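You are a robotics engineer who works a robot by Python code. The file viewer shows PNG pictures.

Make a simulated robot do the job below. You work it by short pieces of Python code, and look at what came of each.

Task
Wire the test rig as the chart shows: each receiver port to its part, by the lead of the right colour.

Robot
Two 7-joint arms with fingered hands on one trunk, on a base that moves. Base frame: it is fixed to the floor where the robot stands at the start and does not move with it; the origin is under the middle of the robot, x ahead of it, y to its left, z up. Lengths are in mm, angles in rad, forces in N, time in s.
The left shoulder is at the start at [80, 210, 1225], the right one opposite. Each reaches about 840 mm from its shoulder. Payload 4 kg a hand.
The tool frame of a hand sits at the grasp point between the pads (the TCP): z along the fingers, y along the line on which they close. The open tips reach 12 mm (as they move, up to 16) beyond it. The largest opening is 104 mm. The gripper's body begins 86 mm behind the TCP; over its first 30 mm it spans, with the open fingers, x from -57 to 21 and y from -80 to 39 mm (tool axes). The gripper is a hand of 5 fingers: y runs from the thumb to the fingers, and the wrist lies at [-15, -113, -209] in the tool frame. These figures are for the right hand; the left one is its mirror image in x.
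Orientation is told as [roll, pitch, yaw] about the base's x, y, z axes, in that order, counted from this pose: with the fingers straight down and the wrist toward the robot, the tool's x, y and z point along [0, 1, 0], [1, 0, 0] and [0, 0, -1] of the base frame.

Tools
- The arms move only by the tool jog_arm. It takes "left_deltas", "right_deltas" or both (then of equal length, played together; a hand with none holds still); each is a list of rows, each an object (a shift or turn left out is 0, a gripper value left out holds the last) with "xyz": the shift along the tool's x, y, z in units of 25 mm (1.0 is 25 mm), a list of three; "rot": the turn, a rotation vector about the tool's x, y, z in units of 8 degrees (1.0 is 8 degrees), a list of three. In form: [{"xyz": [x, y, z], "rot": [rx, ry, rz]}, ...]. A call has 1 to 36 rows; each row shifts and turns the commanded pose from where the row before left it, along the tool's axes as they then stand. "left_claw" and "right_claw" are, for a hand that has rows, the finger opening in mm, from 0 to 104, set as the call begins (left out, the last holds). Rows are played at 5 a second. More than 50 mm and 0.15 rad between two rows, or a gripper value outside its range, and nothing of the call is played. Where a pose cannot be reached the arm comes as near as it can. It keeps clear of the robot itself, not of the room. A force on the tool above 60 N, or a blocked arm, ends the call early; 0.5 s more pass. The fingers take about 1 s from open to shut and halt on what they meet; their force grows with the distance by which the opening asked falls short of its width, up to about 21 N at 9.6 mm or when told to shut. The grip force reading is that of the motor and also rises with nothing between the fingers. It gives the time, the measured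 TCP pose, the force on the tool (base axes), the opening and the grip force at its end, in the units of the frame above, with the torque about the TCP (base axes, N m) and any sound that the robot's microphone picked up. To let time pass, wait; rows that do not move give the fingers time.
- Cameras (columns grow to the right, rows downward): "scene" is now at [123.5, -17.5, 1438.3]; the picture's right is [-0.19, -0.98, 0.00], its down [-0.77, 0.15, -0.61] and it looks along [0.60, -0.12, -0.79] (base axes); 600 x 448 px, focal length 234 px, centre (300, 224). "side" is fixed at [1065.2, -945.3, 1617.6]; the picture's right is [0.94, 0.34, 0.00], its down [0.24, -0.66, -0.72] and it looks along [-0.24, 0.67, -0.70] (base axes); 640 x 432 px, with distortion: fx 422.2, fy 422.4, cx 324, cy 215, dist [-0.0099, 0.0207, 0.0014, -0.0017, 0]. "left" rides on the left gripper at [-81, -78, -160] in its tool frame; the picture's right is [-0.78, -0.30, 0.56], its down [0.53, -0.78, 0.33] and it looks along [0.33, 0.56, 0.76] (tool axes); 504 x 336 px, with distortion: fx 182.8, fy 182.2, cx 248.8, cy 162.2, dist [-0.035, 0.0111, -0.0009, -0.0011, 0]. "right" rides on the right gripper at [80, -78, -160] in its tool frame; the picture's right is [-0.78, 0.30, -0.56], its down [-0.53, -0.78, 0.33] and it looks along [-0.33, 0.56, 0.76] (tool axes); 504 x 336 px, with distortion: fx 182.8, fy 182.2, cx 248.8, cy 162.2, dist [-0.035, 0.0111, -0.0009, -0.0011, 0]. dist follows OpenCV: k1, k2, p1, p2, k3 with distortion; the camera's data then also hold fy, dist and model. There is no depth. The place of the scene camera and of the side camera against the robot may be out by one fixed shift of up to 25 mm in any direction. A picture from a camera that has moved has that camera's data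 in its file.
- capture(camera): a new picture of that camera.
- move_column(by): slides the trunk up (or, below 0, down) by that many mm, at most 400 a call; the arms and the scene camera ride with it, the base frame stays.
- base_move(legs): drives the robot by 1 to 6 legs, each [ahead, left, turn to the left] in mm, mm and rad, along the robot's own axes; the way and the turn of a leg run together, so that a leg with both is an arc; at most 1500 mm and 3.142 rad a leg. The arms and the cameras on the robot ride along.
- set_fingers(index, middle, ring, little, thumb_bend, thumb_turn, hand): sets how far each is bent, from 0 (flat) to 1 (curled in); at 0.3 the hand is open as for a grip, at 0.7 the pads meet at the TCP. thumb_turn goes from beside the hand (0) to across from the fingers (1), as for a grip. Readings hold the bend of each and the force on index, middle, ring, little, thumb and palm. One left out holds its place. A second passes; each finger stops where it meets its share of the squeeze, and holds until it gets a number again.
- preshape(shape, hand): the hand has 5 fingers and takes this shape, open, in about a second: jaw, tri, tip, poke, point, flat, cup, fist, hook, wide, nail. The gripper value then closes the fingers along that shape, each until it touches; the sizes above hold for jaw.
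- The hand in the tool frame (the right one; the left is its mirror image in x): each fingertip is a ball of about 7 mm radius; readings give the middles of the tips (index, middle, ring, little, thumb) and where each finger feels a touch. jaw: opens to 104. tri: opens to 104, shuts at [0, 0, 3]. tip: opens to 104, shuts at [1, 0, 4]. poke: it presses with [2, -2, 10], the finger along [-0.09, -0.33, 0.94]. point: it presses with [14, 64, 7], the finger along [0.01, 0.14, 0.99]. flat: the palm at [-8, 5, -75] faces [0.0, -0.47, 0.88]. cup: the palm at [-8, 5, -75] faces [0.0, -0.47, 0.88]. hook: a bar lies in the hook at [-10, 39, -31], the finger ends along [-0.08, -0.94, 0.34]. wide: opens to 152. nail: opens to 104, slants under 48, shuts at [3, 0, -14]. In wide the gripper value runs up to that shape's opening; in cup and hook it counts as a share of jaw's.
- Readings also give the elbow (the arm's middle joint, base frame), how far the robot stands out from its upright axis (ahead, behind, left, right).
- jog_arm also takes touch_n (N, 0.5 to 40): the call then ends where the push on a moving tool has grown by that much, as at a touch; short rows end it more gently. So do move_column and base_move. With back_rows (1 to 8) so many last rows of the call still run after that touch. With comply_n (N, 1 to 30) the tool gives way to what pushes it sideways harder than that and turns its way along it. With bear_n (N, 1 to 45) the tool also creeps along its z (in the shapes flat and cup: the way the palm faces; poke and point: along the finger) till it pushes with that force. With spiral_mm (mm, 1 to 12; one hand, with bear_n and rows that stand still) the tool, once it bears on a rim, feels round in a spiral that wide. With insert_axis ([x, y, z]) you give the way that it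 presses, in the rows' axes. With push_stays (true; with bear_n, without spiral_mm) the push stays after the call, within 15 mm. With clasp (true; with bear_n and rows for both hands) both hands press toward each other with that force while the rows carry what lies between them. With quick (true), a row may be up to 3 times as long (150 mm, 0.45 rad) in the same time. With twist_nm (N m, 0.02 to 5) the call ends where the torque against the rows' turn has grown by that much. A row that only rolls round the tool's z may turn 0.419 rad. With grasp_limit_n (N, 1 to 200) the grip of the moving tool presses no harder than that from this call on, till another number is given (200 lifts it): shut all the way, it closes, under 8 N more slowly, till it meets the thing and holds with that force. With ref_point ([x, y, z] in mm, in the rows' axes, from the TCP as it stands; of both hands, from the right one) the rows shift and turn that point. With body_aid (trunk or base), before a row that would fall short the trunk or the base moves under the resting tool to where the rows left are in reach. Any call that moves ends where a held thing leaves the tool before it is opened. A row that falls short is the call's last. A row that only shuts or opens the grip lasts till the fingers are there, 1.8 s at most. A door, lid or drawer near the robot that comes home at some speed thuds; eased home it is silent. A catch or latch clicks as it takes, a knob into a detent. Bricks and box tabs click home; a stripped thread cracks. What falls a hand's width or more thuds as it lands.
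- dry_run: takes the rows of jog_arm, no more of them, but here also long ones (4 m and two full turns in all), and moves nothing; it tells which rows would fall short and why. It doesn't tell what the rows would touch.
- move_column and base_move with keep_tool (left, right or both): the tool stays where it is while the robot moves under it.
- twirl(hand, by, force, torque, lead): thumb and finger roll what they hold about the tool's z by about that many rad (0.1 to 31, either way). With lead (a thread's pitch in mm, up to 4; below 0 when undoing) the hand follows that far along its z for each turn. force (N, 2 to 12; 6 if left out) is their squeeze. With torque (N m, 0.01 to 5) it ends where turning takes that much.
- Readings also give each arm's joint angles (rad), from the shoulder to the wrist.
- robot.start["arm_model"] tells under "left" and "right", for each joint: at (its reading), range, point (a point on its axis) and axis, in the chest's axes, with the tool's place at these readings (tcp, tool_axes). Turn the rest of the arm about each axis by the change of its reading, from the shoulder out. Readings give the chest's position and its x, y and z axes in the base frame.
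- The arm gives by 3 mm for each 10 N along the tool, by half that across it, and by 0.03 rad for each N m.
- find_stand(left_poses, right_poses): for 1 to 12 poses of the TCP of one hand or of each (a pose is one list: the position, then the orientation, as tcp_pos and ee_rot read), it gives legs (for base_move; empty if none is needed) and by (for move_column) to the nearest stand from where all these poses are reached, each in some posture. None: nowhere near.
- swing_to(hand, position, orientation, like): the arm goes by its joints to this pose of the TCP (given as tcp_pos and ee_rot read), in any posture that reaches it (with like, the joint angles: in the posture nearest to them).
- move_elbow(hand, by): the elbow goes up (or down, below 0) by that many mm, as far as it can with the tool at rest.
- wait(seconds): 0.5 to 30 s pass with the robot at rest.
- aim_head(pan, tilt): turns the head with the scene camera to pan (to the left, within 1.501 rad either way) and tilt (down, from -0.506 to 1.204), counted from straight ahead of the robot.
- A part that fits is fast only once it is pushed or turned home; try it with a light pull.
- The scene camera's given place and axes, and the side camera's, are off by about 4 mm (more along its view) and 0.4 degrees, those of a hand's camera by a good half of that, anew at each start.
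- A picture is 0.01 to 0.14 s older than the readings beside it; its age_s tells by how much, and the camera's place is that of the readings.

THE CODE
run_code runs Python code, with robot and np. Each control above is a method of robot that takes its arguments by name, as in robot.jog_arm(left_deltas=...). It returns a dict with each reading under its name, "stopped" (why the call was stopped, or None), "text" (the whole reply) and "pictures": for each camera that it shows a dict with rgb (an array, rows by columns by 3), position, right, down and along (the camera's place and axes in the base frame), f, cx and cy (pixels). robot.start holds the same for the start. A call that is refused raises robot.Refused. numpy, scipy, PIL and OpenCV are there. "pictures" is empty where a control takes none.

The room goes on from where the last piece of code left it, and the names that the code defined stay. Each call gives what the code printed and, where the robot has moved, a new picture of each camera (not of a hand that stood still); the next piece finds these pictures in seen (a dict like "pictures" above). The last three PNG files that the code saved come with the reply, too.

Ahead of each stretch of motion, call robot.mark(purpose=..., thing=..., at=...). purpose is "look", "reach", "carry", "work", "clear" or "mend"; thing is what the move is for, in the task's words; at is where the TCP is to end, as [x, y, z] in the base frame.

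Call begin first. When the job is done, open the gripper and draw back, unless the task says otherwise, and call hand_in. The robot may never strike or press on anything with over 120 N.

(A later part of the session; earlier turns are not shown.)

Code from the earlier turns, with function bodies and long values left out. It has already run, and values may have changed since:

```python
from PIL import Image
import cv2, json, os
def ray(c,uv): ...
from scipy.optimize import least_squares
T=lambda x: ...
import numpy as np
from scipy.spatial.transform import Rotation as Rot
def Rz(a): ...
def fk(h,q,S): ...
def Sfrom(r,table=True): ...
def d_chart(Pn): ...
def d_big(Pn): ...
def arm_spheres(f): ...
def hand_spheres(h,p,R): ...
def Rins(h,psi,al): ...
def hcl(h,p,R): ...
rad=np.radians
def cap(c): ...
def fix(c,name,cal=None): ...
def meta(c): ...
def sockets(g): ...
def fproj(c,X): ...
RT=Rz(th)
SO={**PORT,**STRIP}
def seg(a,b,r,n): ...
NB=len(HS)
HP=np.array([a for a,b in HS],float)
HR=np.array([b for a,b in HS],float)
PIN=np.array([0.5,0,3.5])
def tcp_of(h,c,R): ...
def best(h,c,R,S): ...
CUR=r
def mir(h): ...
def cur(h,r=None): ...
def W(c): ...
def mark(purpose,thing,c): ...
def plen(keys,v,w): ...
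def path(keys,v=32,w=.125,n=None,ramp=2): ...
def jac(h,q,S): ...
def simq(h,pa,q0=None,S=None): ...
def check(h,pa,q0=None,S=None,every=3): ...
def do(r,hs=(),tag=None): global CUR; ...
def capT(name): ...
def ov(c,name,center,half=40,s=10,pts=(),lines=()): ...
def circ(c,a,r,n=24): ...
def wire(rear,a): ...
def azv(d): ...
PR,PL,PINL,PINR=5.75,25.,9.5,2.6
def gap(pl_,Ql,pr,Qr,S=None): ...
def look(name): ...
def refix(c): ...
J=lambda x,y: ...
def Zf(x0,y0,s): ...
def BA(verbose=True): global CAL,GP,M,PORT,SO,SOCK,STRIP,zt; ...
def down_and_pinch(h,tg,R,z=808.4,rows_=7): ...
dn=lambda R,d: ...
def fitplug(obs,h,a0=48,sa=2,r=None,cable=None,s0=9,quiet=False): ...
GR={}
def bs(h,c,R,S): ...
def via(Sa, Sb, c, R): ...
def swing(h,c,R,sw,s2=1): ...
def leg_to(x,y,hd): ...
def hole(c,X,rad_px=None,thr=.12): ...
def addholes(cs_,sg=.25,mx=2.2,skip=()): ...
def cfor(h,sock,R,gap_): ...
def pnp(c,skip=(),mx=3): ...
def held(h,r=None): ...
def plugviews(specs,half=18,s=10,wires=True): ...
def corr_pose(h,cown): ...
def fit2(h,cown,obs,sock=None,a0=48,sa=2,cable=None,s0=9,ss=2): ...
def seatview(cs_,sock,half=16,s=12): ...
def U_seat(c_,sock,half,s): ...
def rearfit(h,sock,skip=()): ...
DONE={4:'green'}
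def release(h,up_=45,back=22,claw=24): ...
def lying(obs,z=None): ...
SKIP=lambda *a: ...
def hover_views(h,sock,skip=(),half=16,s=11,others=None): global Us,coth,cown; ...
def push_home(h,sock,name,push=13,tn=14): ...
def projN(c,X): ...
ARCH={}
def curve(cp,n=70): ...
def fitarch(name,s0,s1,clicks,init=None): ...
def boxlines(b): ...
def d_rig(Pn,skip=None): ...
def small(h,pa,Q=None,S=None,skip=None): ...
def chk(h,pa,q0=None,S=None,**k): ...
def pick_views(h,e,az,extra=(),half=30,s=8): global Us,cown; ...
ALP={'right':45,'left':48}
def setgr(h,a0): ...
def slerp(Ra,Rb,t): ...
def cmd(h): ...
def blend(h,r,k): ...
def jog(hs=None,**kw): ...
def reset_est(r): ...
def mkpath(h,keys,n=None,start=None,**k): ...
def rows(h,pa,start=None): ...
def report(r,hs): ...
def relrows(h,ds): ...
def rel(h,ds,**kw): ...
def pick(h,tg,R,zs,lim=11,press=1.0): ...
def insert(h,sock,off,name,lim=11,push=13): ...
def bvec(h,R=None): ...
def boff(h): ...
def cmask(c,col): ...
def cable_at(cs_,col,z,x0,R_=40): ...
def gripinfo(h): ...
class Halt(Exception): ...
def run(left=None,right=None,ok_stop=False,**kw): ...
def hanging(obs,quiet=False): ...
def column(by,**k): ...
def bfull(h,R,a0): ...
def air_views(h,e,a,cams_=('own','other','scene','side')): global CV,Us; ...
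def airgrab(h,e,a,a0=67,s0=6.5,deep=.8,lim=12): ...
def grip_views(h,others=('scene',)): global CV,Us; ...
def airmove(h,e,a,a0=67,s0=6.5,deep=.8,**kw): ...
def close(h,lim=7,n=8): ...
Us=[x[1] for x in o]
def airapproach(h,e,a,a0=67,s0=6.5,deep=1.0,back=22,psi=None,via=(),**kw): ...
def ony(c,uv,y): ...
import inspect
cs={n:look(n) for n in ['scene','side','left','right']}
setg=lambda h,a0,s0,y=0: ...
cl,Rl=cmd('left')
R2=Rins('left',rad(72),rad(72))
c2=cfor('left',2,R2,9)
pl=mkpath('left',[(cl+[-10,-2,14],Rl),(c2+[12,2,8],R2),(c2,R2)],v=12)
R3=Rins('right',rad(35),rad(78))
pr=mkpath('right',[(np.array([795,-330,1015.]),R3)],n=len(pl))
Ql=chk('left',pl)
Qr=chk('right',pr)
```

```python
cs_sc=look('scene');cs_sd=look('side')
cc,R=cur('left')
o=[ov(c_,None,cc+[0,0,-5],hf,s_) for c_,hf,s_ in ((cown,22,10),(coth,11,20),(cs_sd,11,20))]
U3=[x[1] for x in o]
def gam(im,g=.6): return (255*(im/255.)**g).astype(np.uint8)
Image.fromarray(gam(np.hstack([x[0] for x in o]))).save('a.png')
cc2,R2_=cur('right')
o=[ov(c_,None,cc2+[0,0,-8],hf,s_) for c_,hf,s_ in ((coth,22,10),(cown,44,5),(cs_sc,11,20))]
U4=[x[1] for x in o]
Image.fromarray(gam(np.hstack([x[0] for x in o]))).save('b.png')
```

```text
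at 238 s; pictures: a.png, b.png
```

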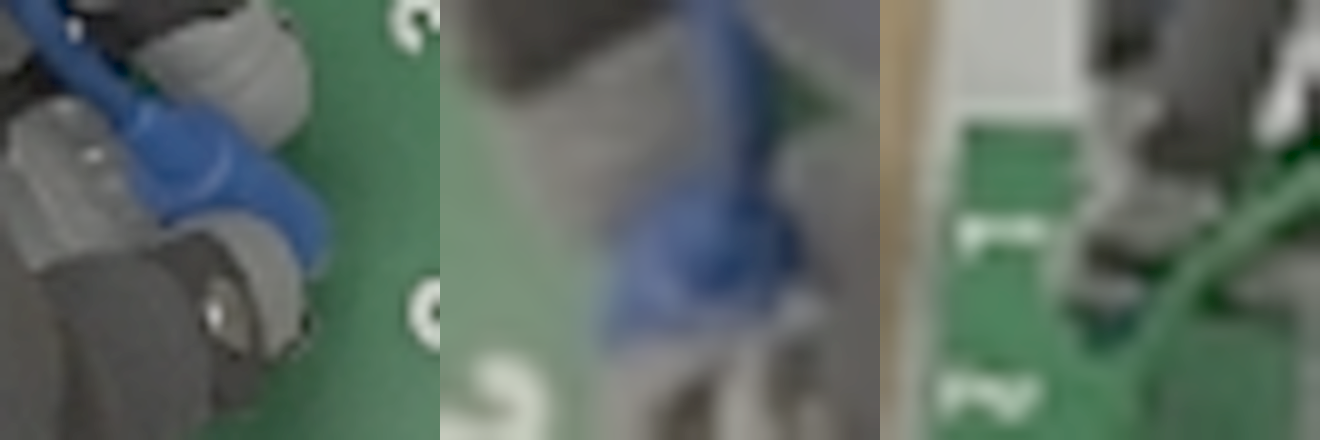

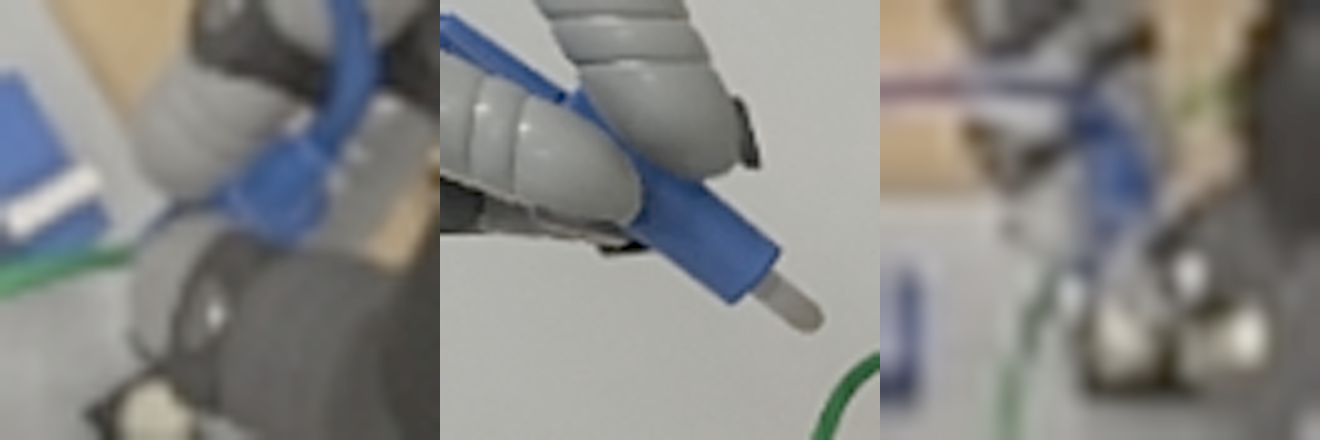

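```python
def fit3(h,cown,obs=(),edges=(),rims=(),sock=None,a0=72,sa=8,s0=7,ss=3,sy=8,contact=.8,cab=()):
    """general in-hand fit. obs (cam,uv,s,sig); edges (cam,uv,sig): body silhouette; rims (cam,uv,s,sig); cab (cam,uv,sig): point on axis line"""
    cc,R=corr_pose(h,cown);p=tcp_of(h,cc,R);m=mir(h)
    tc=[np.array(t) for t in CUR[h+'_touch'] if t is not None] if contact else []
    def un(x): return p+R@x[:3],R@(np.array([-np.cos(x[3])*np.cos(x[4]),np.sin(x[4]),np.sin(x[3])*np.cos(x[4])])*m)
    def rd(c,uv,e,a):
        o,v=ray(c,uv);o,v=T(o),T(v);n=np.cross(v,a);n/=np.linalg.norm(n);return (e-o)@n,np.linalg.norm(e-o)/c['f']
    def res(x):
        e,a=un(x);o=[]
        for c,uv,s_,sg in obs: o+=list((fproj(c,RT@(e+a*s_))-uv)/sg)
        for c,uv,sg in edges: d,k=rd(c,uv,e,a);o.append((abs(d)-PR)/k/sg)
        for c,uv,sg in cab: d,k=rd(c,uv,e,a);o.append(d/k/sg)
        for c,uv,s_,sg in rims:
            o_,v=ray(c,uv);o_,v=T(o_),T(v);q=e+a*s_;X=o_+v*((q-o_)@a)/(v@a);w=X-q;X=q+w/np.linalg.norm(w)*PR
            o.append(np.sign(np.linalg.norm(w)-PR)*np.linalg.norm(fproj(c,RT@X)-uv)/sg)
        for t in tc:
            w=p+R@t-e;o.append((np.linalg.norm(w-a*(w@a))-PR+.4)/contact)
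        o+=[(a@(cc-e)-s0)/ss,(np.degrees(x[3])-a0)/sa,np.degrees(x[4])/sy]
        return np.array(o)
    at=np.array([-np.cos(rad(a0)),0,np.sin(rad(a0))])*m
    s=least_squares(res,np.r_[PIN*m-at*s0,rad(a0),0]);e,a=un(s.x)
    GR[h]=(R.T@(e-cc),R.T@a);tip=e+a*(PL+PINL);ALP[h]=np.degrees(s.x[3])
    Cv=np.linalg.inv(s.jac.T@s.jac);Jt=np.array([((lambda e,a:e+a*(PL+PINL))(*un(s.x+d*1e-4))-tip)/1e-4 for d in np.eye(5)]).T
    print(h,'alpha %.1f ay %.1f s %.1f'%(np.degrees(s.x[3]),np.degrees(s.x[4]),a@(cc-e)),'rear(tool)',s.x[:3].round(1),'a',a.round(2),'tip-hole',(tip-SO[sock]).round(1) if sock else '','sd',np.sqrt(np.diag(Jt@Cv@Jt.T)).round(1),'\n  res',s.fun.round(1))
    return e,a
def showfit(e,a,views,name='a.png',sock=None):
    L_=wire(e,a)+([circ(SO[sock],[0,0,1],3)] if sock else [])
    Image.fromarray(np.hstack([gam(ov(c_,None,e+a*12,hf,s_,lines=L_)[0]) for c_,hf,s_ in views])).save(name)
cL,cR=cown,coth
eR,aR=fit3('right',cR,obs=[(cL,U4[1](312,275),PL,.3),(cL,U4[1](380,324),PL+PINL,.3),(cR,U4[0](287,182),0,.5)],edges=[(cL,U4[1](270,184),.3),(cL,U4[1](200,233),.3),(cL,U4[1](140,92),.5)],a0=80)
showfit(eR,aR,[(cR,22,10),(cL,44,5),(cs_sc,11,20)],'b.png')
eL,aL=fit3('left',cL,obs=[(cL,U3[0](178,158),0,.4),(cR,U3[1](285,255),0,.6)],edges=[(cL,U3[0](225,122),.3),(cL,U3[0](300,187),.3),(cR,U3[1](165,280),.5)],rims=[(cL,U3[0](327,240),PL,.4),(cL,U3[0](310,275),PL,.5)],cab=[(cL,U3[0](115,100),.4)],sock=2,a0=63)
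showfit(eL,aL,[(cL,22,10),(cR,11,20),(cs_sd,11,20)],'a.png',2)
```

```text
right alpha 81.3 ay -7.9 s 5.8 rear(tool) [ 0.6  2.1 -2.2] a [-0.14 -0.04 -0.99] tip-hole  sd [1.4 1.4 0.4] 
  res [ 1.3 -1.2 -0.7  0.6  0.  -1.4  1.5 -0.2 -2.2  0.8  0.4  1.  -0.4  0.2 -1. ]
left alpha 80.9 ay -6.6 s 6.8 rear(tool) [-2.   4.2 -2.7] a [-0.18  0.06 -0.98] tip-hole [-6.1 -4.5  7. ] sd [0.5 0.7 0.9] 
  res [ 0.6 -0.5 -0.3  0.2 -0.2  0.4  1.5  0.3  0.   0.3  1.8  1.4  0.4 -0.1  2.2 -0.8]
at 238 s; pictures: b.png, a.png
```

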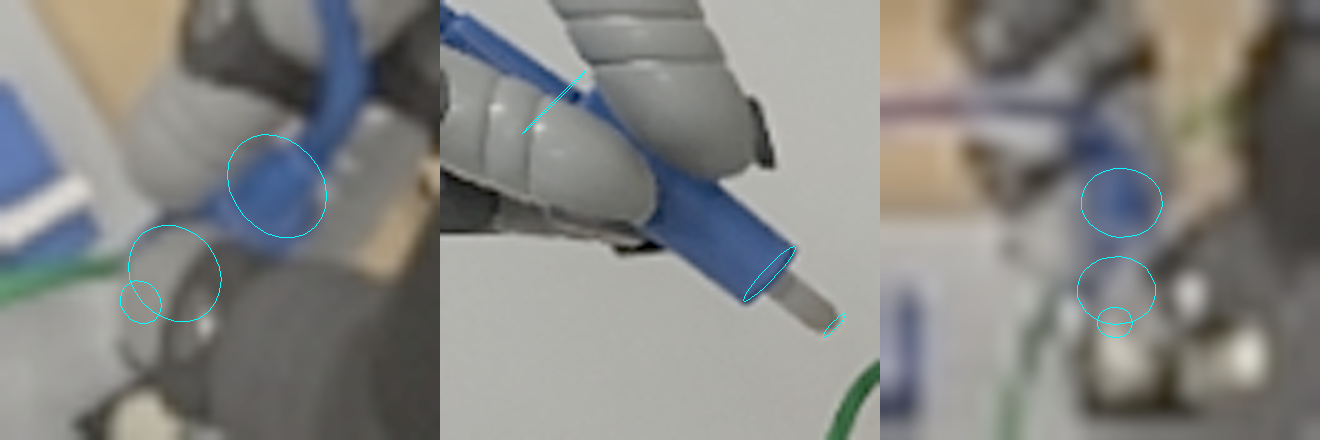

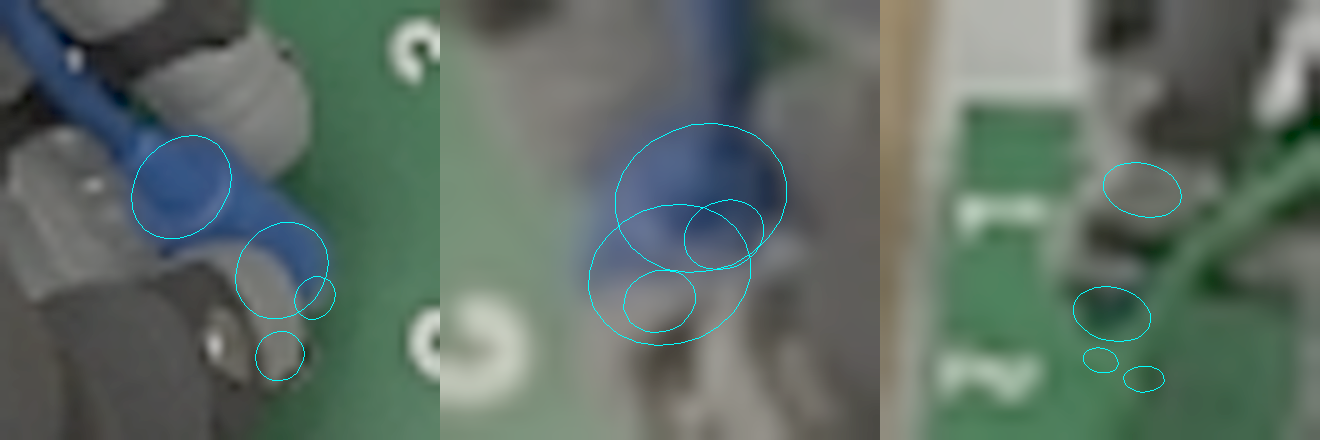

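```python
def upr(h,R=None,frac=1.):
    R=cmd(h)[1] if R is None else R;a=R@GR[h][1];w=np.cross(a,[0,0,-1.]);n=np.linalg.norm(w)
    return Rot.from_rotvec(w/n*np.arcsin(n)*frac).as_matrix()@R
def align(h,sock,e,a,gap_=5,frac=1.,dpsi=0,go=True,**kw):
    """from a fitted world plug pose (e,a): turn it upright and bring the tip over the hole"""
    cc,R=cmd(h);w=np.cross(a,[0,0,-1.]);n=np.linalg.norm(w);dR=Rz(rad(dpsi))@Rot.from_rotvec(w/n*np.arcsin(n)*frac).as_matrix()
    tip=e+a*(PL+PINL);rel_=R@(GR[h][0]+GR[h][1]*(PL+PINL))
    c2=cc+(SO[sock]+[0,0,gap_]-tip)+rel_-dR@rel_;R2=dR@R
    pa=mkpath(h,[(c2,R2)],v=6,w=.05,ramp=1.5);Q=chk(h,pa);print('  move',(c2-cc).round(1),'turn %.1f'%np.degrees(np.arcsin(n)*frac))
    return run(**{h:pa},**kw) if go else pa
pa=align('left',2,eL,aL,go=False)
```

```text
left n 6 armcl 26 handcl -25 jm 0.06 err 0.0 sw [111, 104] qend [ 0.84  0.87 -2.5   1.4  -0.85  0.11  1.68]
  rig 42@0 table 65 {}
  move [ 1.2  6.1 -1.8] turn 10.7
at 238 s; pictures: none, as the robot has not moved
```

```python
print(T(cL['position']))
for dp in (0,6,12,18):
    pa=align('left',2,eL,aL,go=False,dpsi=-dp);c_,R_=pa[-1];Pn,rs=hand_spheres('left',tcp_of('left',c_,R_),R_);i=np.argmin(d_chart(Pn)-rs);print(dp,Pn[i].round(0),rs[i])
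```

```text
[ 653.95 -190.36 1033.76]
left n 6 armcl 26 handcl -25 jm 0.06 err 0.0 sw [111, 104] qend [ 0.84  0.87 -2.5   1.4  -0.85  0.11  1.68]
  rig 42@0 table 65 {}
  move [ 1.2  6.1 -1.8] turn 10.7
0 [ 623. -168. 1027.] 21.0
left n 6 armcl 39 handcl -16 jm 0.09 err 0.0 sw [111, 104] qend [ 0.8   0.88 -2.46  1.36 -0.85  0.21  1.64]
  rig 42@0 table 65 {}
  move [ 1.6  6.2 -1.8] turn 10.7
6 [ 632. -160. 1027.] 21.0
left n 8 armcl 51 handcl -6 jm 0.09 err 0.0 sw [114, 109, 105] qend [ 0.75  0.89 -2.43  1.32 -0.85  0.31  1.59]
  rig 42@0 table 65 {}
  move [ 1.9  6.1 -1.8] turn 10.7
12 [ 642. -153. 1027.] 21.0
left n 9 armcl 63 handcl 2 jm 0.09 err 0.0 sw [113, 109, 106] qend [ 0.7   0.9  -2.39  1.28 -0.85  0.4   1.54]
  rig 42@0 table 65 {}
  move [ 2.3  6.1 -1.8] turn 10.7
18 [ 653. -147. 1027.] 21.0
at 238 s; pictures: none, as the robot has not moved
```

```python
mark('carry','blue lead to port 2',SO[2]+[0,0,32])
r=align('left',2,eL,aL,gap_=6,frac=.75,dpsi=-12)
def hv(h,sock,others=('other','side'),skip=()):
    global cown,CV,Us
    o='left' if h=='right' else 'right';cown=pnp(look(h),skip=SKIP(sock,*skip));CV=[cown]
    for n in others:
        c_=look(o if n=='other' else n)
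        try: c_=pnp(c_,skip=SKIP(sock,*skip))
        except Exception as ex: print('no pnp',n)
        CV.append(c_)
    cc,R=corr_pose(h,cown);e,a=GR[h];e,a=cc+R@e,R@a;top=[];bot=[];Us=[]
    for i,c_ in enumerate(CV):
        k=c_['f']/np.linalg.norm(T(c_['position'])-e);hf=20 if k>.75 else 10;s_=200//hf
        im,U=ov(c_,None,e+a*15,hf,s_);top.append(gam(im));Us.append(U)
        bot.append(gam(ov(c_,None,e+a*15,hf,s_,lines=wire(e,a)+[circ(SO[sock],[0,0,1],3)])[0]))
    Image.fromarray(np.vstack([np.hstack(top),np.hstack(bot)])).save('a.png')
    print(CUR[h+'_finger forces'],np.array(CUR[h+'_fingertips'])[[0,1,4]].tolist(),'pred tip-hole',(e+a*(PL+PINL)-SO[sock]).round(1),'a',a.round(2))
hv('left',2)
```

```text
left n 7 armcl 62 handcl 1 jm 0.09 err 0.0 sw [116, 112, 109] qend [ 0.69  0.92 -2.42  1.31 -0.83  0.32  1.65]
  rig 42@0 table 65 {}
  move [ 3.   5.5 -0.8] turn 8.1
left c [ 706.1 -248.9  858.8] sw 107 jm 0.15 armcl 58 F [ 0.5  0.3 -0.3] w 3.0 ff [9.0, 9.6]
  err {'left': [-0.2, -0.1, 0.0]}
left holes 10 shift [-0.  -0.3 -1.9] [-2.2  1.1  0.4] rms 0.07
right holes 6 shift [-0.2  0.3 -0.1] [ 1.4 -0.7 -1.7] rms 0.08
side holes 13 shift [-0.7  0.9 -0.6] [ 0.3 -0.8 -0.6] rms 0.09
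[9.0, 4.3, 0.1, 0.0, 9.6, 0.0] [[-9.0, 11.9, 3.8], [8.7, 5.9, 2.6], [-0.7, -8.6, 2.7]] pred tip-hole [-0.7  0.5  6.4] a [-0.04  0.02 -1.  ]
at 240 s; pictures: scene, left, side, a.png
```

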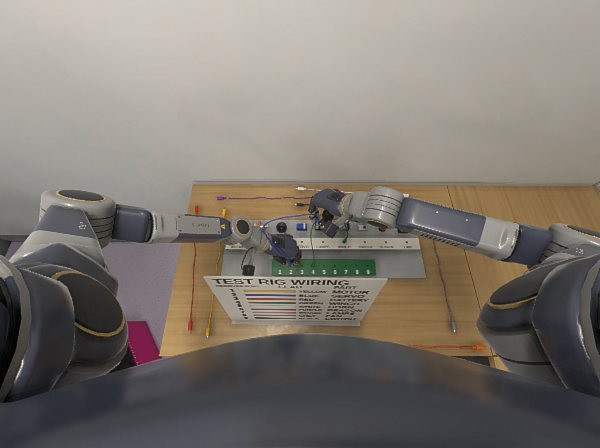

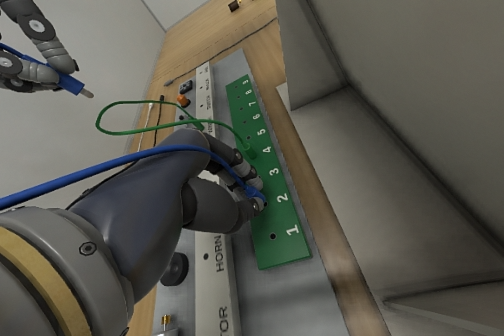

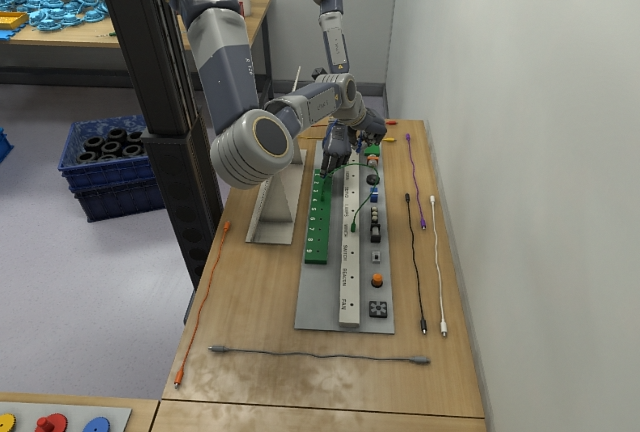

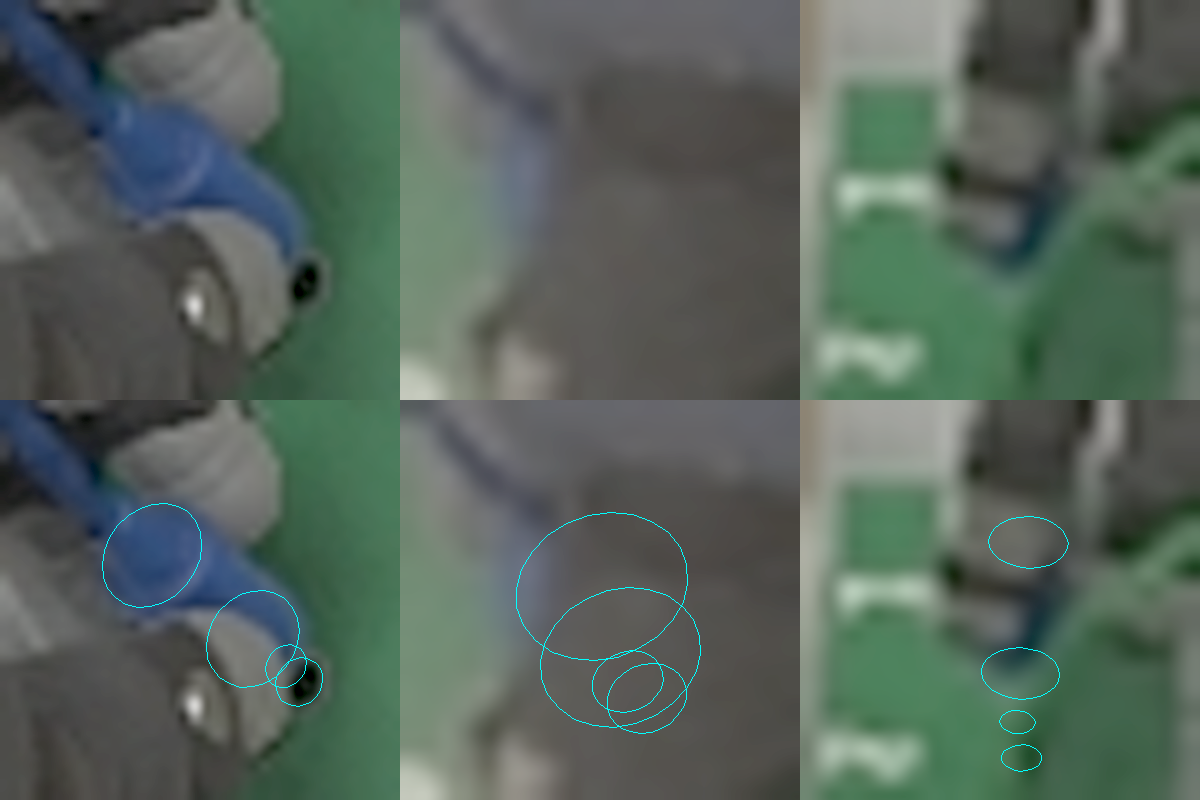

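```python
e,a=fit3('left',cown,obs=[(CV[0],Us[0](157,155),0,.4)],edges=[(CV[0],Us[0](203,118),.3),(CV[0],Us[0](280,186),.3),(CV[1],Us[1](95,170),.6)],rims=[(CV[0],Us[0](304,225),PL,.4)],cab=[(CV[0],Us[0](95,100),.4),(CV[2],Us[2](215,262),.5)],sock=2,a0=81,sa=3,s0=6.8,ss=1.5)
off=e+a*(PL+PINL)-SO[2]
if np.linalg.norm(off[:2])<4: ok=insert('left',2,off,'blue',lim=12)
gripinfo('left')
Image.fromarray(gam(seatview([look('left'),look('right'),look('side')],2))).save('a.png')
```

```text
left alpha 80.8 ay -5.6 s 6.3 rear(tool) [-2.5  4.2 -2.2] a [-0.04  0.01 -1.  ] tip-hole [-1.2 -0.2  6.1] sd [0.5 1.1 1. ] 
  res [ 0.2 -0.4  0.1  0.1 -0.2  0.3 -0.2  0.1  0.9  0.9  0.6 -0.3 -0.1 -0.7]
stage 1: stopped False depth 4.7 F [1.3 0.  0.4] [11.0, 9.4]
left c [ 706.6 -249.   838.2] sw 104 jm 0.18 armcl 50 F [-0.8  1.  10.5] w 5.4 ff [11.3, 10.0]
NOTE ['heard: snap']
SNAP
  tips [[-8.8, 12.1, 4.0], [9.6, 6.2, 2.0], [-1.4, -7.6, 1.6]] touch [[-7.6, 7.2, 2.6], [5.1, 4.0, 8.0], None, None, [-2.7, -3.0, 2.8]] [11.3, 6.0, 0.0, 0.1, 10.0, 0.0]
at 246 s; pictures: scene, left, side, a.png
```

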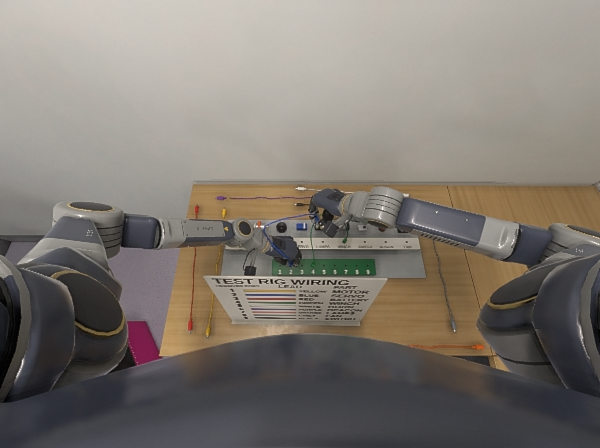

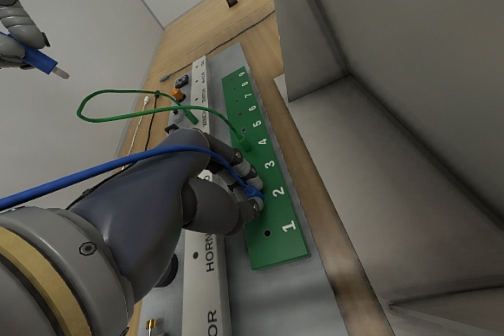

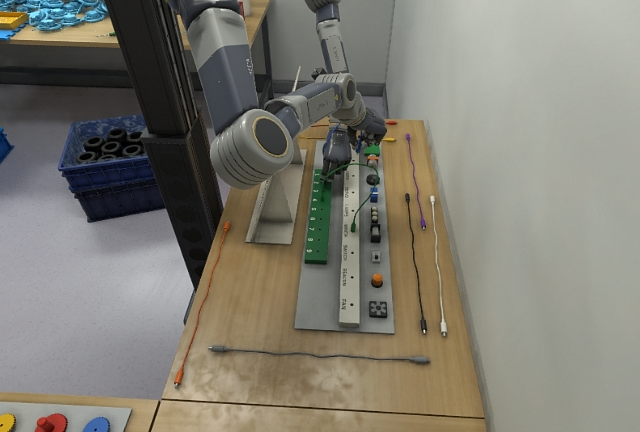

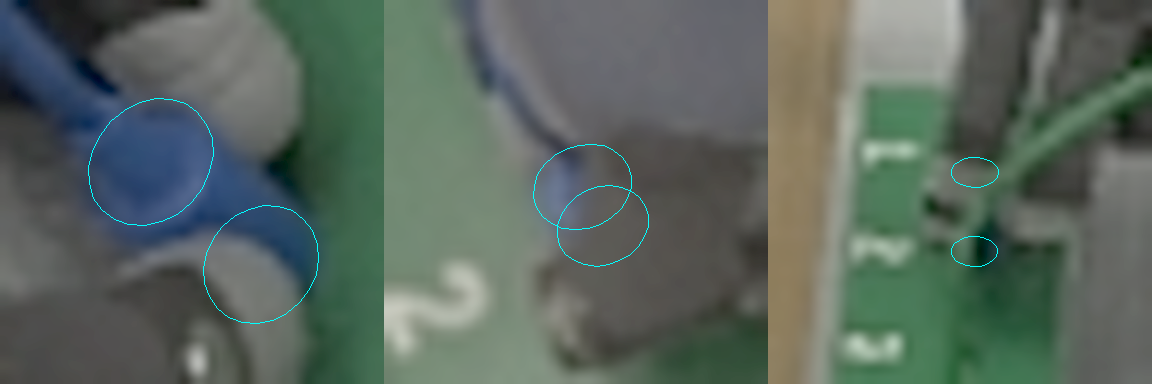

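```python
def pen(h,c,R,Q=None):
    Pn,rs=hand_spheres(h,tcp_of(h,c,R),R);o={}
    for k,Cv in ARCH.items():
        d=np.linalg.norm(Pn[:,None]-Cv[None],axis=-1)-rs[:,None]-2;i,j=np.unravel_index(np.argmin(d),d.shape)
        if d.min()<10:o[k]=(int(d.min()),Cv[j].round(0).astype(int).tolist())
    return o
S=Sfrom(CUR)
for ps in (10,20,30,40,55,70,85,100):
    R=upr('right',Rins('right',rad(ps),rad(81)));c=cfor('right','SERVO',R,-9.5)
    pa=mkpath('right',[(c+[0,5,130],R),(c,R)],v=20);Q=simq('right',pa);f=fk('right',Q[-1],S);Pn,rs=arm_spheres(f)
    print(ps,pen('right',c,R),'armcl',int((d_big(Pn)-rs).min()),'hcl',int(hcl('right',tcp_of('right',c,R),R)),Q[-1].round(2))
print(HP.round(0).tolist(),HR,NB)
```

```text
10 {'green': (-8, [776, -325, 949])} armcl -51 hcl 12 [ 1.31  0.32 -2.44  1.32 -0.69 -0.63  1.56]
20 {'green': (-6, [784, -327, 952])} armcl -50 hcl 22 [ 1.36  0.35 -2.42  1.32 -0.55 -0.45  1.29]
30 {'green': (-6, [761, -324, 942])} armcl -41 hcl 21 [ 1.28  0.4  -2.34  1.31 -0.26 -0.31  0.95]
40 {'green': (-7, [769, -324, 945])} armcl -9 hcl 24 [ 1.07  0.51 -2.25  1.28  0.06 -0.21  0.69]
55 {'green': (-8, [776, -325, 949])} armcl 48 hcl 35 [ 0.72  0.76 -2.29  1.21  0.54 -0.02  0.46]
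70 {'green': (-11, [791, -329, 955])} armcl 91 hcl 52 [ 0.33  1.02 -2.57  1.1   0.96  0.31  0.42]
85 {'green': (-15, [798, -332, 958])} armcl 134 hcl 76 [ 0.23  1.04 -2.58  0.95  0.43  0.49  0.84]
100 {'green': (-22, [837, -371, 965])} armcl 132 hcl 105 [ 0.12  1.03 -2.56  0.78  0.18  0.71  0.96]
[[-15.0, -92.0, -181.0], [-15.0, -77.0, -161.0], [-15.0, -65.0, -145.0], [82.0, -81.0, -165.0], [50.0, -85.0, -175.0], [-42.0, -25.0, -115.0], [-42.0, -2.0, -100.0], [-42.0, 20.0, -86.0], [-17.0, -25.0, -115.0], [-17.0, -2.0, -100.0], [-17.0, 20.0, -86.0], [7.0, -25.0, -115.0], [7.0, -2.0, -100.0], [7.0, 20.0, -86.0], [3.0, -22.0, -90.0], [2.0, -24.0, -75.0], [1.0, -26.0, -60.0], [1.0, -27.0, -45.0], [0.0, -26.0, -32.0], [0.0, -26.0, -20.0], [-46.0, 19.0, -80.0], [-45.0, 17.0, -70.0], [-44.0, 16.0, -60.0], [-43.0, 14.0, -51.0], [-42.0, 12.0, -41.0], [-40.0, 2.0, -42.0], [-38.0, -7.0, -44.0], [-36.0, -9.0, -61.0], [-28.0, 27.0, -80.0], [-28.0, 25.0, -68.0], [-27.0, 23.0, -56.0], [-26.0, 21.0, -43.0], [-26.0, 19.0, -31.0], [-26.0, 7.0, -33.0], [-25.0, -5.0, -35.0], [-25.0, -7.0, -55.0], [-9.0, 32.0, -79.0], [-9.0, 30.0, -66.0], [-9.0, 28.0, -52.0], [-9.0, 27.0, -38.0], [-9.0, 25.0, -25.0], [-9.0, 12.0, -26.0], [-9.0, -2.0, -26.0], [-9.0, -4.0, -47.0], [10.0, 33.0, -79.0], [9.0, 34.0, -67.0], [8.0, 34.0, -54.0], [6.0, 35.0, -42.0], [5.0, 36.0, -30.0], [3.0, 28.0, -11.0], [0.0, -15.0, 3.0], [1.0, 15.0, 4.0]] [42. 38. 34. 21. 12. 16. 16. 16. 16. 16. 16. 16. 16. 16. 17. 17. 17.  9.  9.  9.  9.  9.  9.  9.  9.  8.  8.  7.  9.  9.  9.  9.  9.  8.  8.  7.  9.  9.  9.  9.  9.  8.
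  8.  7.  9.  9.  9.  9.  9.  8.  7.  7.] 50
at 246 s; pictures: none, as the robot has not moved
```

```python
cl,Rl=cur('left');b=bvec('left');print(b)
RL2=Rins('left',rad(62),rad(72));cL2=np.array([795,-135,935.])
pl=[(cl,Rl)]*3+mkpath('left',[(cl-b*14+[0,0,6],Rl),(cl-b*28+[0,14,28],Rl),(np.array([765,-185,905.]),slerp(Rl,RL2,.5)),(cL2,RL2)],start=(cl,Rl),v=20)
Ql=chk('left',pl)
RR=upr('right',Rins('right',rad(56),rad(81)));cS=cfor('right','SERVO',RR,9)
cr,Rr=cmd('right')
pr=[(cr,Rr)]*9+mkpath('right',[(cS+[4,8,110],RR),(cS+[2,6,45],RR),(cS,RR)],v=22)
Qr=chk('right',pr);print(gap(pl,Ql,pr,Qr),len(pl),len(pr))
```

```text
[-1.  -0.1  0. ]
left n 14 armcl 52 handcl 1 jm 0.2 err 0.0 sw [102, 102, 103, 103, 103] qend [ 0.93  1.21 -2.36  1.39 -0.72  0.48  1.91]
  rig 10@0 table 46 {}
right n 20 armcl 55 handcl 36 jm 0.26 err 0.0 sw [80, 80, 91, 96, 98] qend [ 0.74  0.81 -2.3   1.28  0.57 -0.05  0.44]
  rig 46@19 table 70 {'green': '-14@18'}
77 14 20
at 246 s; pictures: none, as the robot has not moved
```

```python
mark('clear','blue lead',cL2)
r=run(left=pl,left_claw=27)
mark('carry','blue lead to SERVO',cS)
r=run(right=pr[8:])
hv('right','SERVO',skip=('HORN',))
```

```text
left c [ 795.  -134.4  933.3] sw 104 jm 0.18 armcl 151 F [-1.   0.6 -0.2] w 28.8 ff [0.1, 0.0]
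  err {'left': [-0.0, 0.6, -1.7]}
right c [ 789.4 -289.7  859.8] sw 96 jm 0.27 armcl 52 F [ 1.  -0.1  0.5] w 0.0 ff [3.5, 8.6]
  err {'right': [-0.9, 1.7, -0.9]}
right holes 5 shift [-0.8  0.6 -1.2] [ 4.3 -0.6 -1.4] rms 0.17
left holes 8 shift [ 0.7 -0.5 -0.8] [-0.9 -0.4 -1.1] rms 0.22
side holes 11 shift [-1.  -0.5 -0.6] [-0.8 -1.2 -1.1] rms 0.5
[3.5, 7.0, 0.0, 0.0, 8.6, 0.0] [[8.6, 2.8, 3.4], [-8.0, 7.5, 4.8], [1.8, -11.1, 2.9]] pred tip-hole [-1.8  1.6  6.6] a [-0.  0. -1.]
at 252 s; pictures: scene, right, left, side, a.png
```

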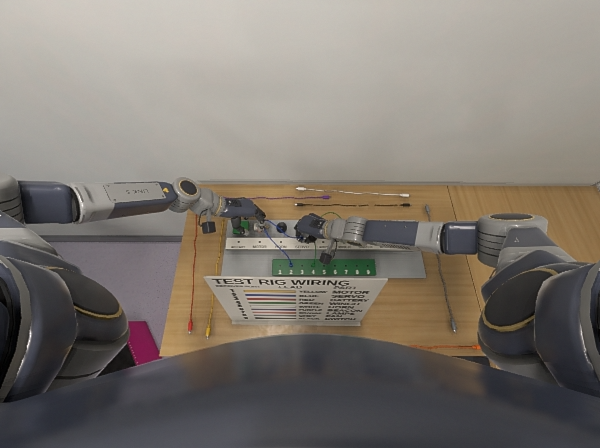

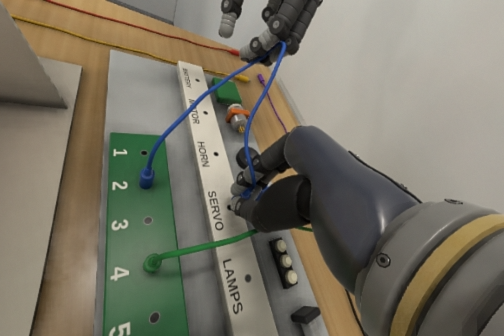

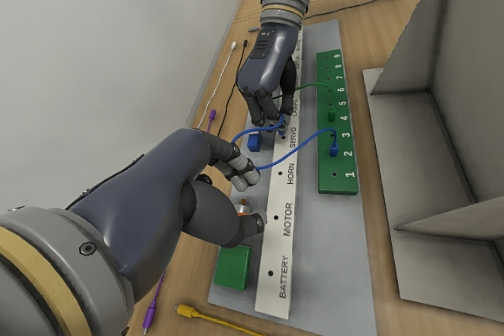

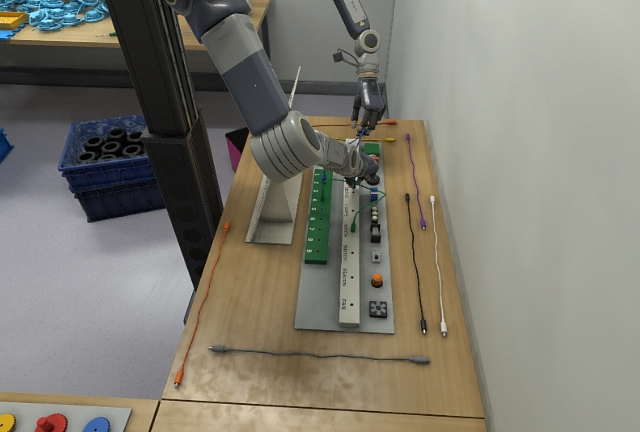

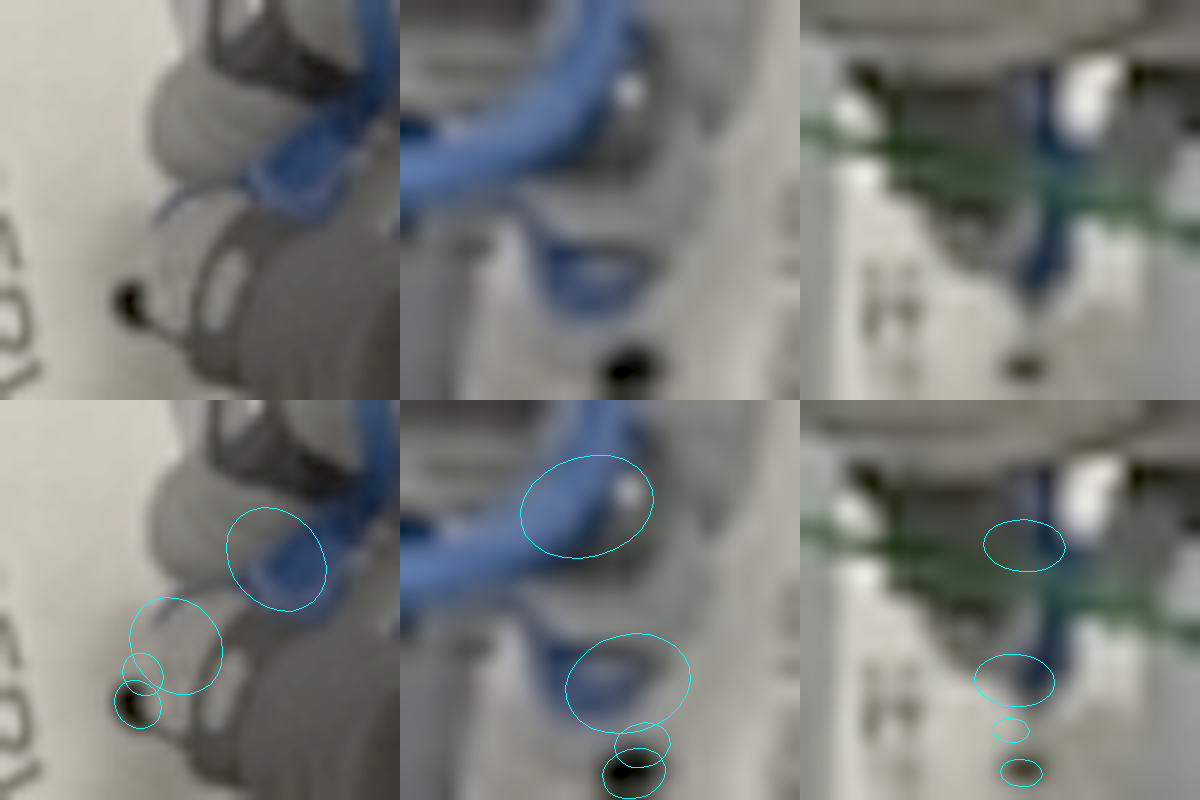

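```python
e,a=fit3('right',cown,obs=[(CV[0],Us[0](297,168),0,.5),(CV[1],Us[1](193,272),PL,.4)],edges=[(CV[2],Us[2](268,250),.4),(CV[0],Us[0](215,182),.7)],rims=[(CV[0],Us[0](160,215),PL,.4),(CV[0],Us[0](180,190),PL,.4),(CV[1],Us[1](195,318),PL,.3)],cab=[(CV[2],Us[2](232,305),.5)],sock='SERVO',a0=81,sa=4,s0=5.8,ss=1.5)
showfit(e,a,[(CV[0],20,10),(CV[1],10,20),(CV[2],10,20)],'a.png','SERVO')
cs_sc=look('scene');X=np.array([790,-165,915.])
Image.fromarray(np.hstack([gam(ov(c_,None,X,hf,s_)[0]) for c_,hf,s_ in ((CV[0],45,5),(CV[1],45,5),(CV[2],25,9),(cs_sc,25,9))])).save('b.png')
```

```text
right alpha 79.2 ay -1.6 s 7.5 rear(tool) [-0.4  1.  -4.3] a [ 0.09  0.07 -0.99] tip-hole [1.7 2.1 8.6] sd [0.6 0.6 0.6] 
  res [-1.   0.1  0.4 -0.3 -0.6 -2.4 -0.3 -0.1  0.6  0.1  2.5 -0.1  0.9  1.1 -0.5 -0.2]
at 252 s; pictures: a.png, b.png
```

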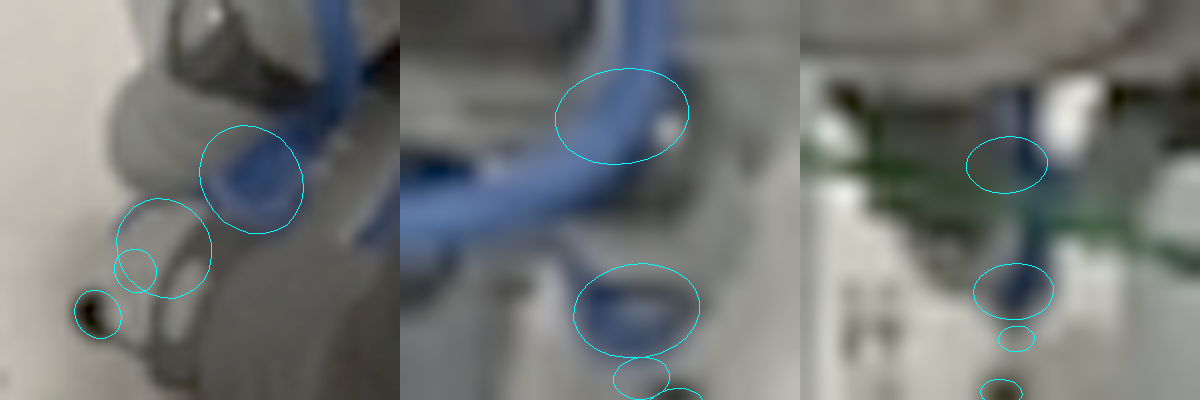

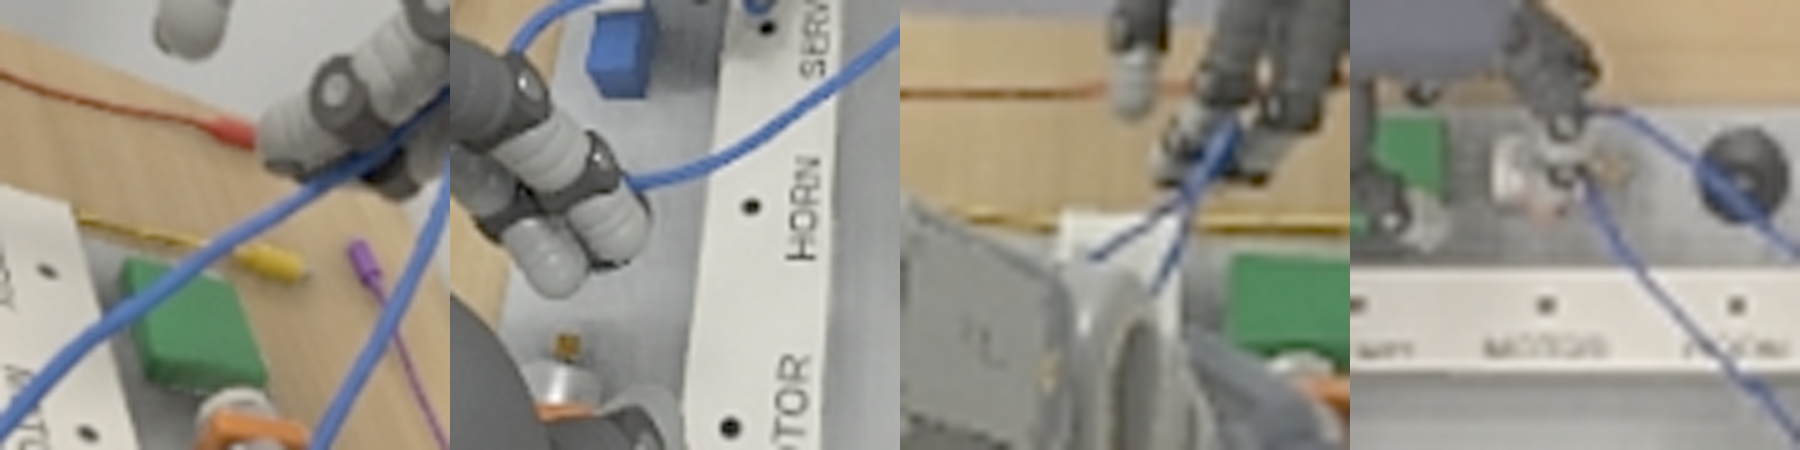

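```python
ok=insert('right','SERVO',[1.6,1.5,8.0],'blue',lim=12)
gripinfo('right')
Image.fromarray(gam(seatview([look('right'),look('left'),look('side')],'SERVO'))).save('a.png')
```

```text
NOTE ['stopped in row 10 (right hand): touch']
stage 1: stopped True depth 3.4 F [ 2.2 -1.2  0. ] [6.4, 12.3]
  tips [[9.5, 2.1, 3.7], [-8.5, 8.0, 5.9], [2.1, -10.0, 3.1]] touch [[6.2, 3.4, 1.0], [-5.5, 5.0, 7.4], None, None, [0.7, -4.9, 3.6]] [6.4, 13.4, 0.0, 0.0, 12.3, 0.0]
at 255 s; pictures: scene, right, side, a.png
```

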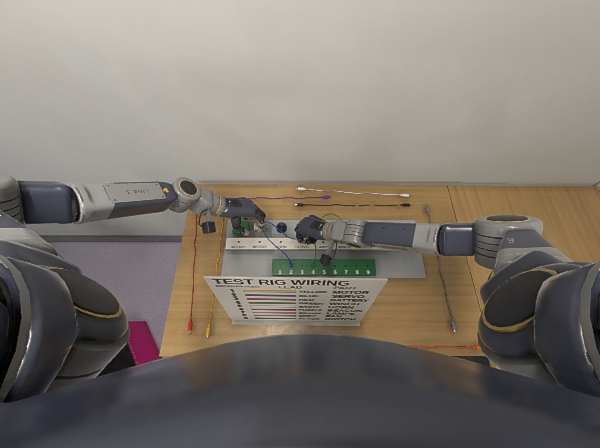

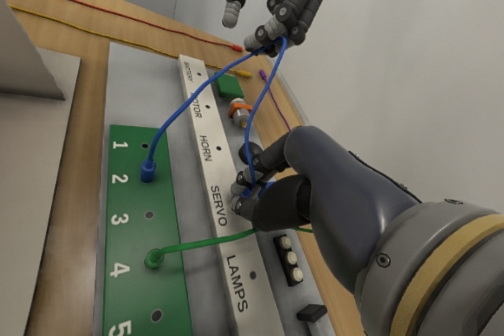

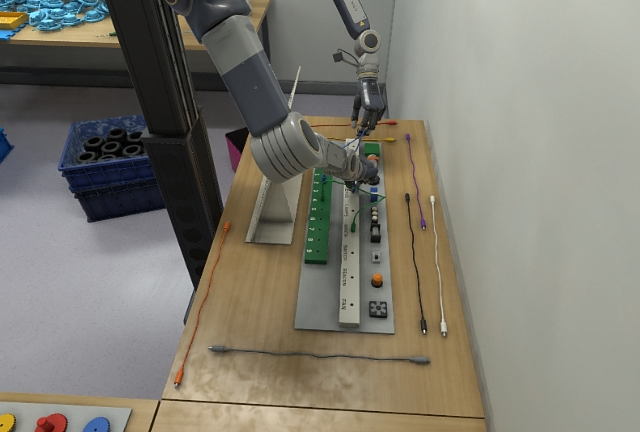

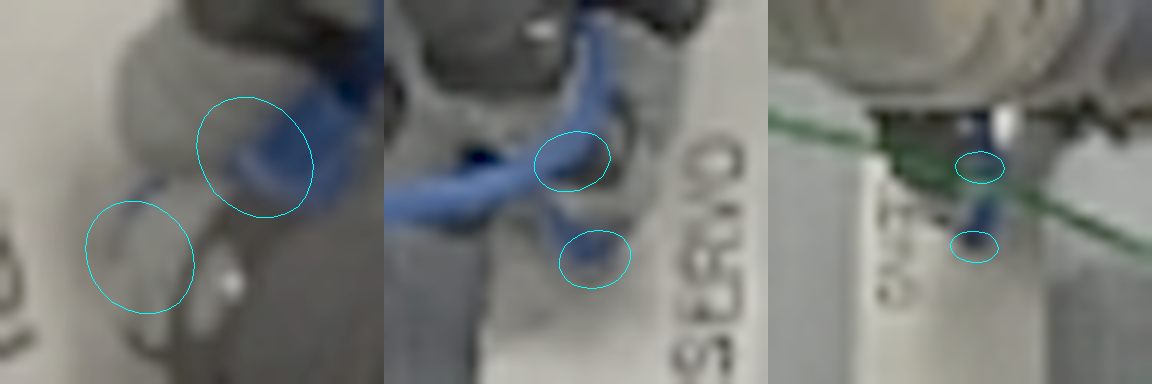

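```python
r=rel('right',[[.5,-.3,-.7]]*2+[[0,0,-1]]*13+[[0,0,0]]*2,touch_n=14)
ok='snap' in r['text'];print(ok)
if ok: DONE['SERVO']='blue'
gripinfo('right')
Image.fromarray(gam(seatview([look('right'),look('left'),look('side')],'SERVO'))).save('a.png')
```

```text
right c [ 790.6 -291.1  841.8] sw 98 jm 0.26 armcl 49 F [ 1.  -1.1  2.1] w 0.0 ff [7.2, 13.1]
NOTE ['heard: snap', 'stopped in row 15 (right hand): touch']
True
  tips [[9.5, 2.1, 3.7], [-8.5, 8.0, 5.9], [2.1, -10.0, 3.1]] touch [[5.1, 3.5, -0.9], [-5.2, 5.5, 7.5], None, None, [1.2, -5.2, 4.0]] [7.2, 13.7, 0.1, 0.1, 13.1, 0.1]
at 258 s; pictures: scene, right, side, a.png
```

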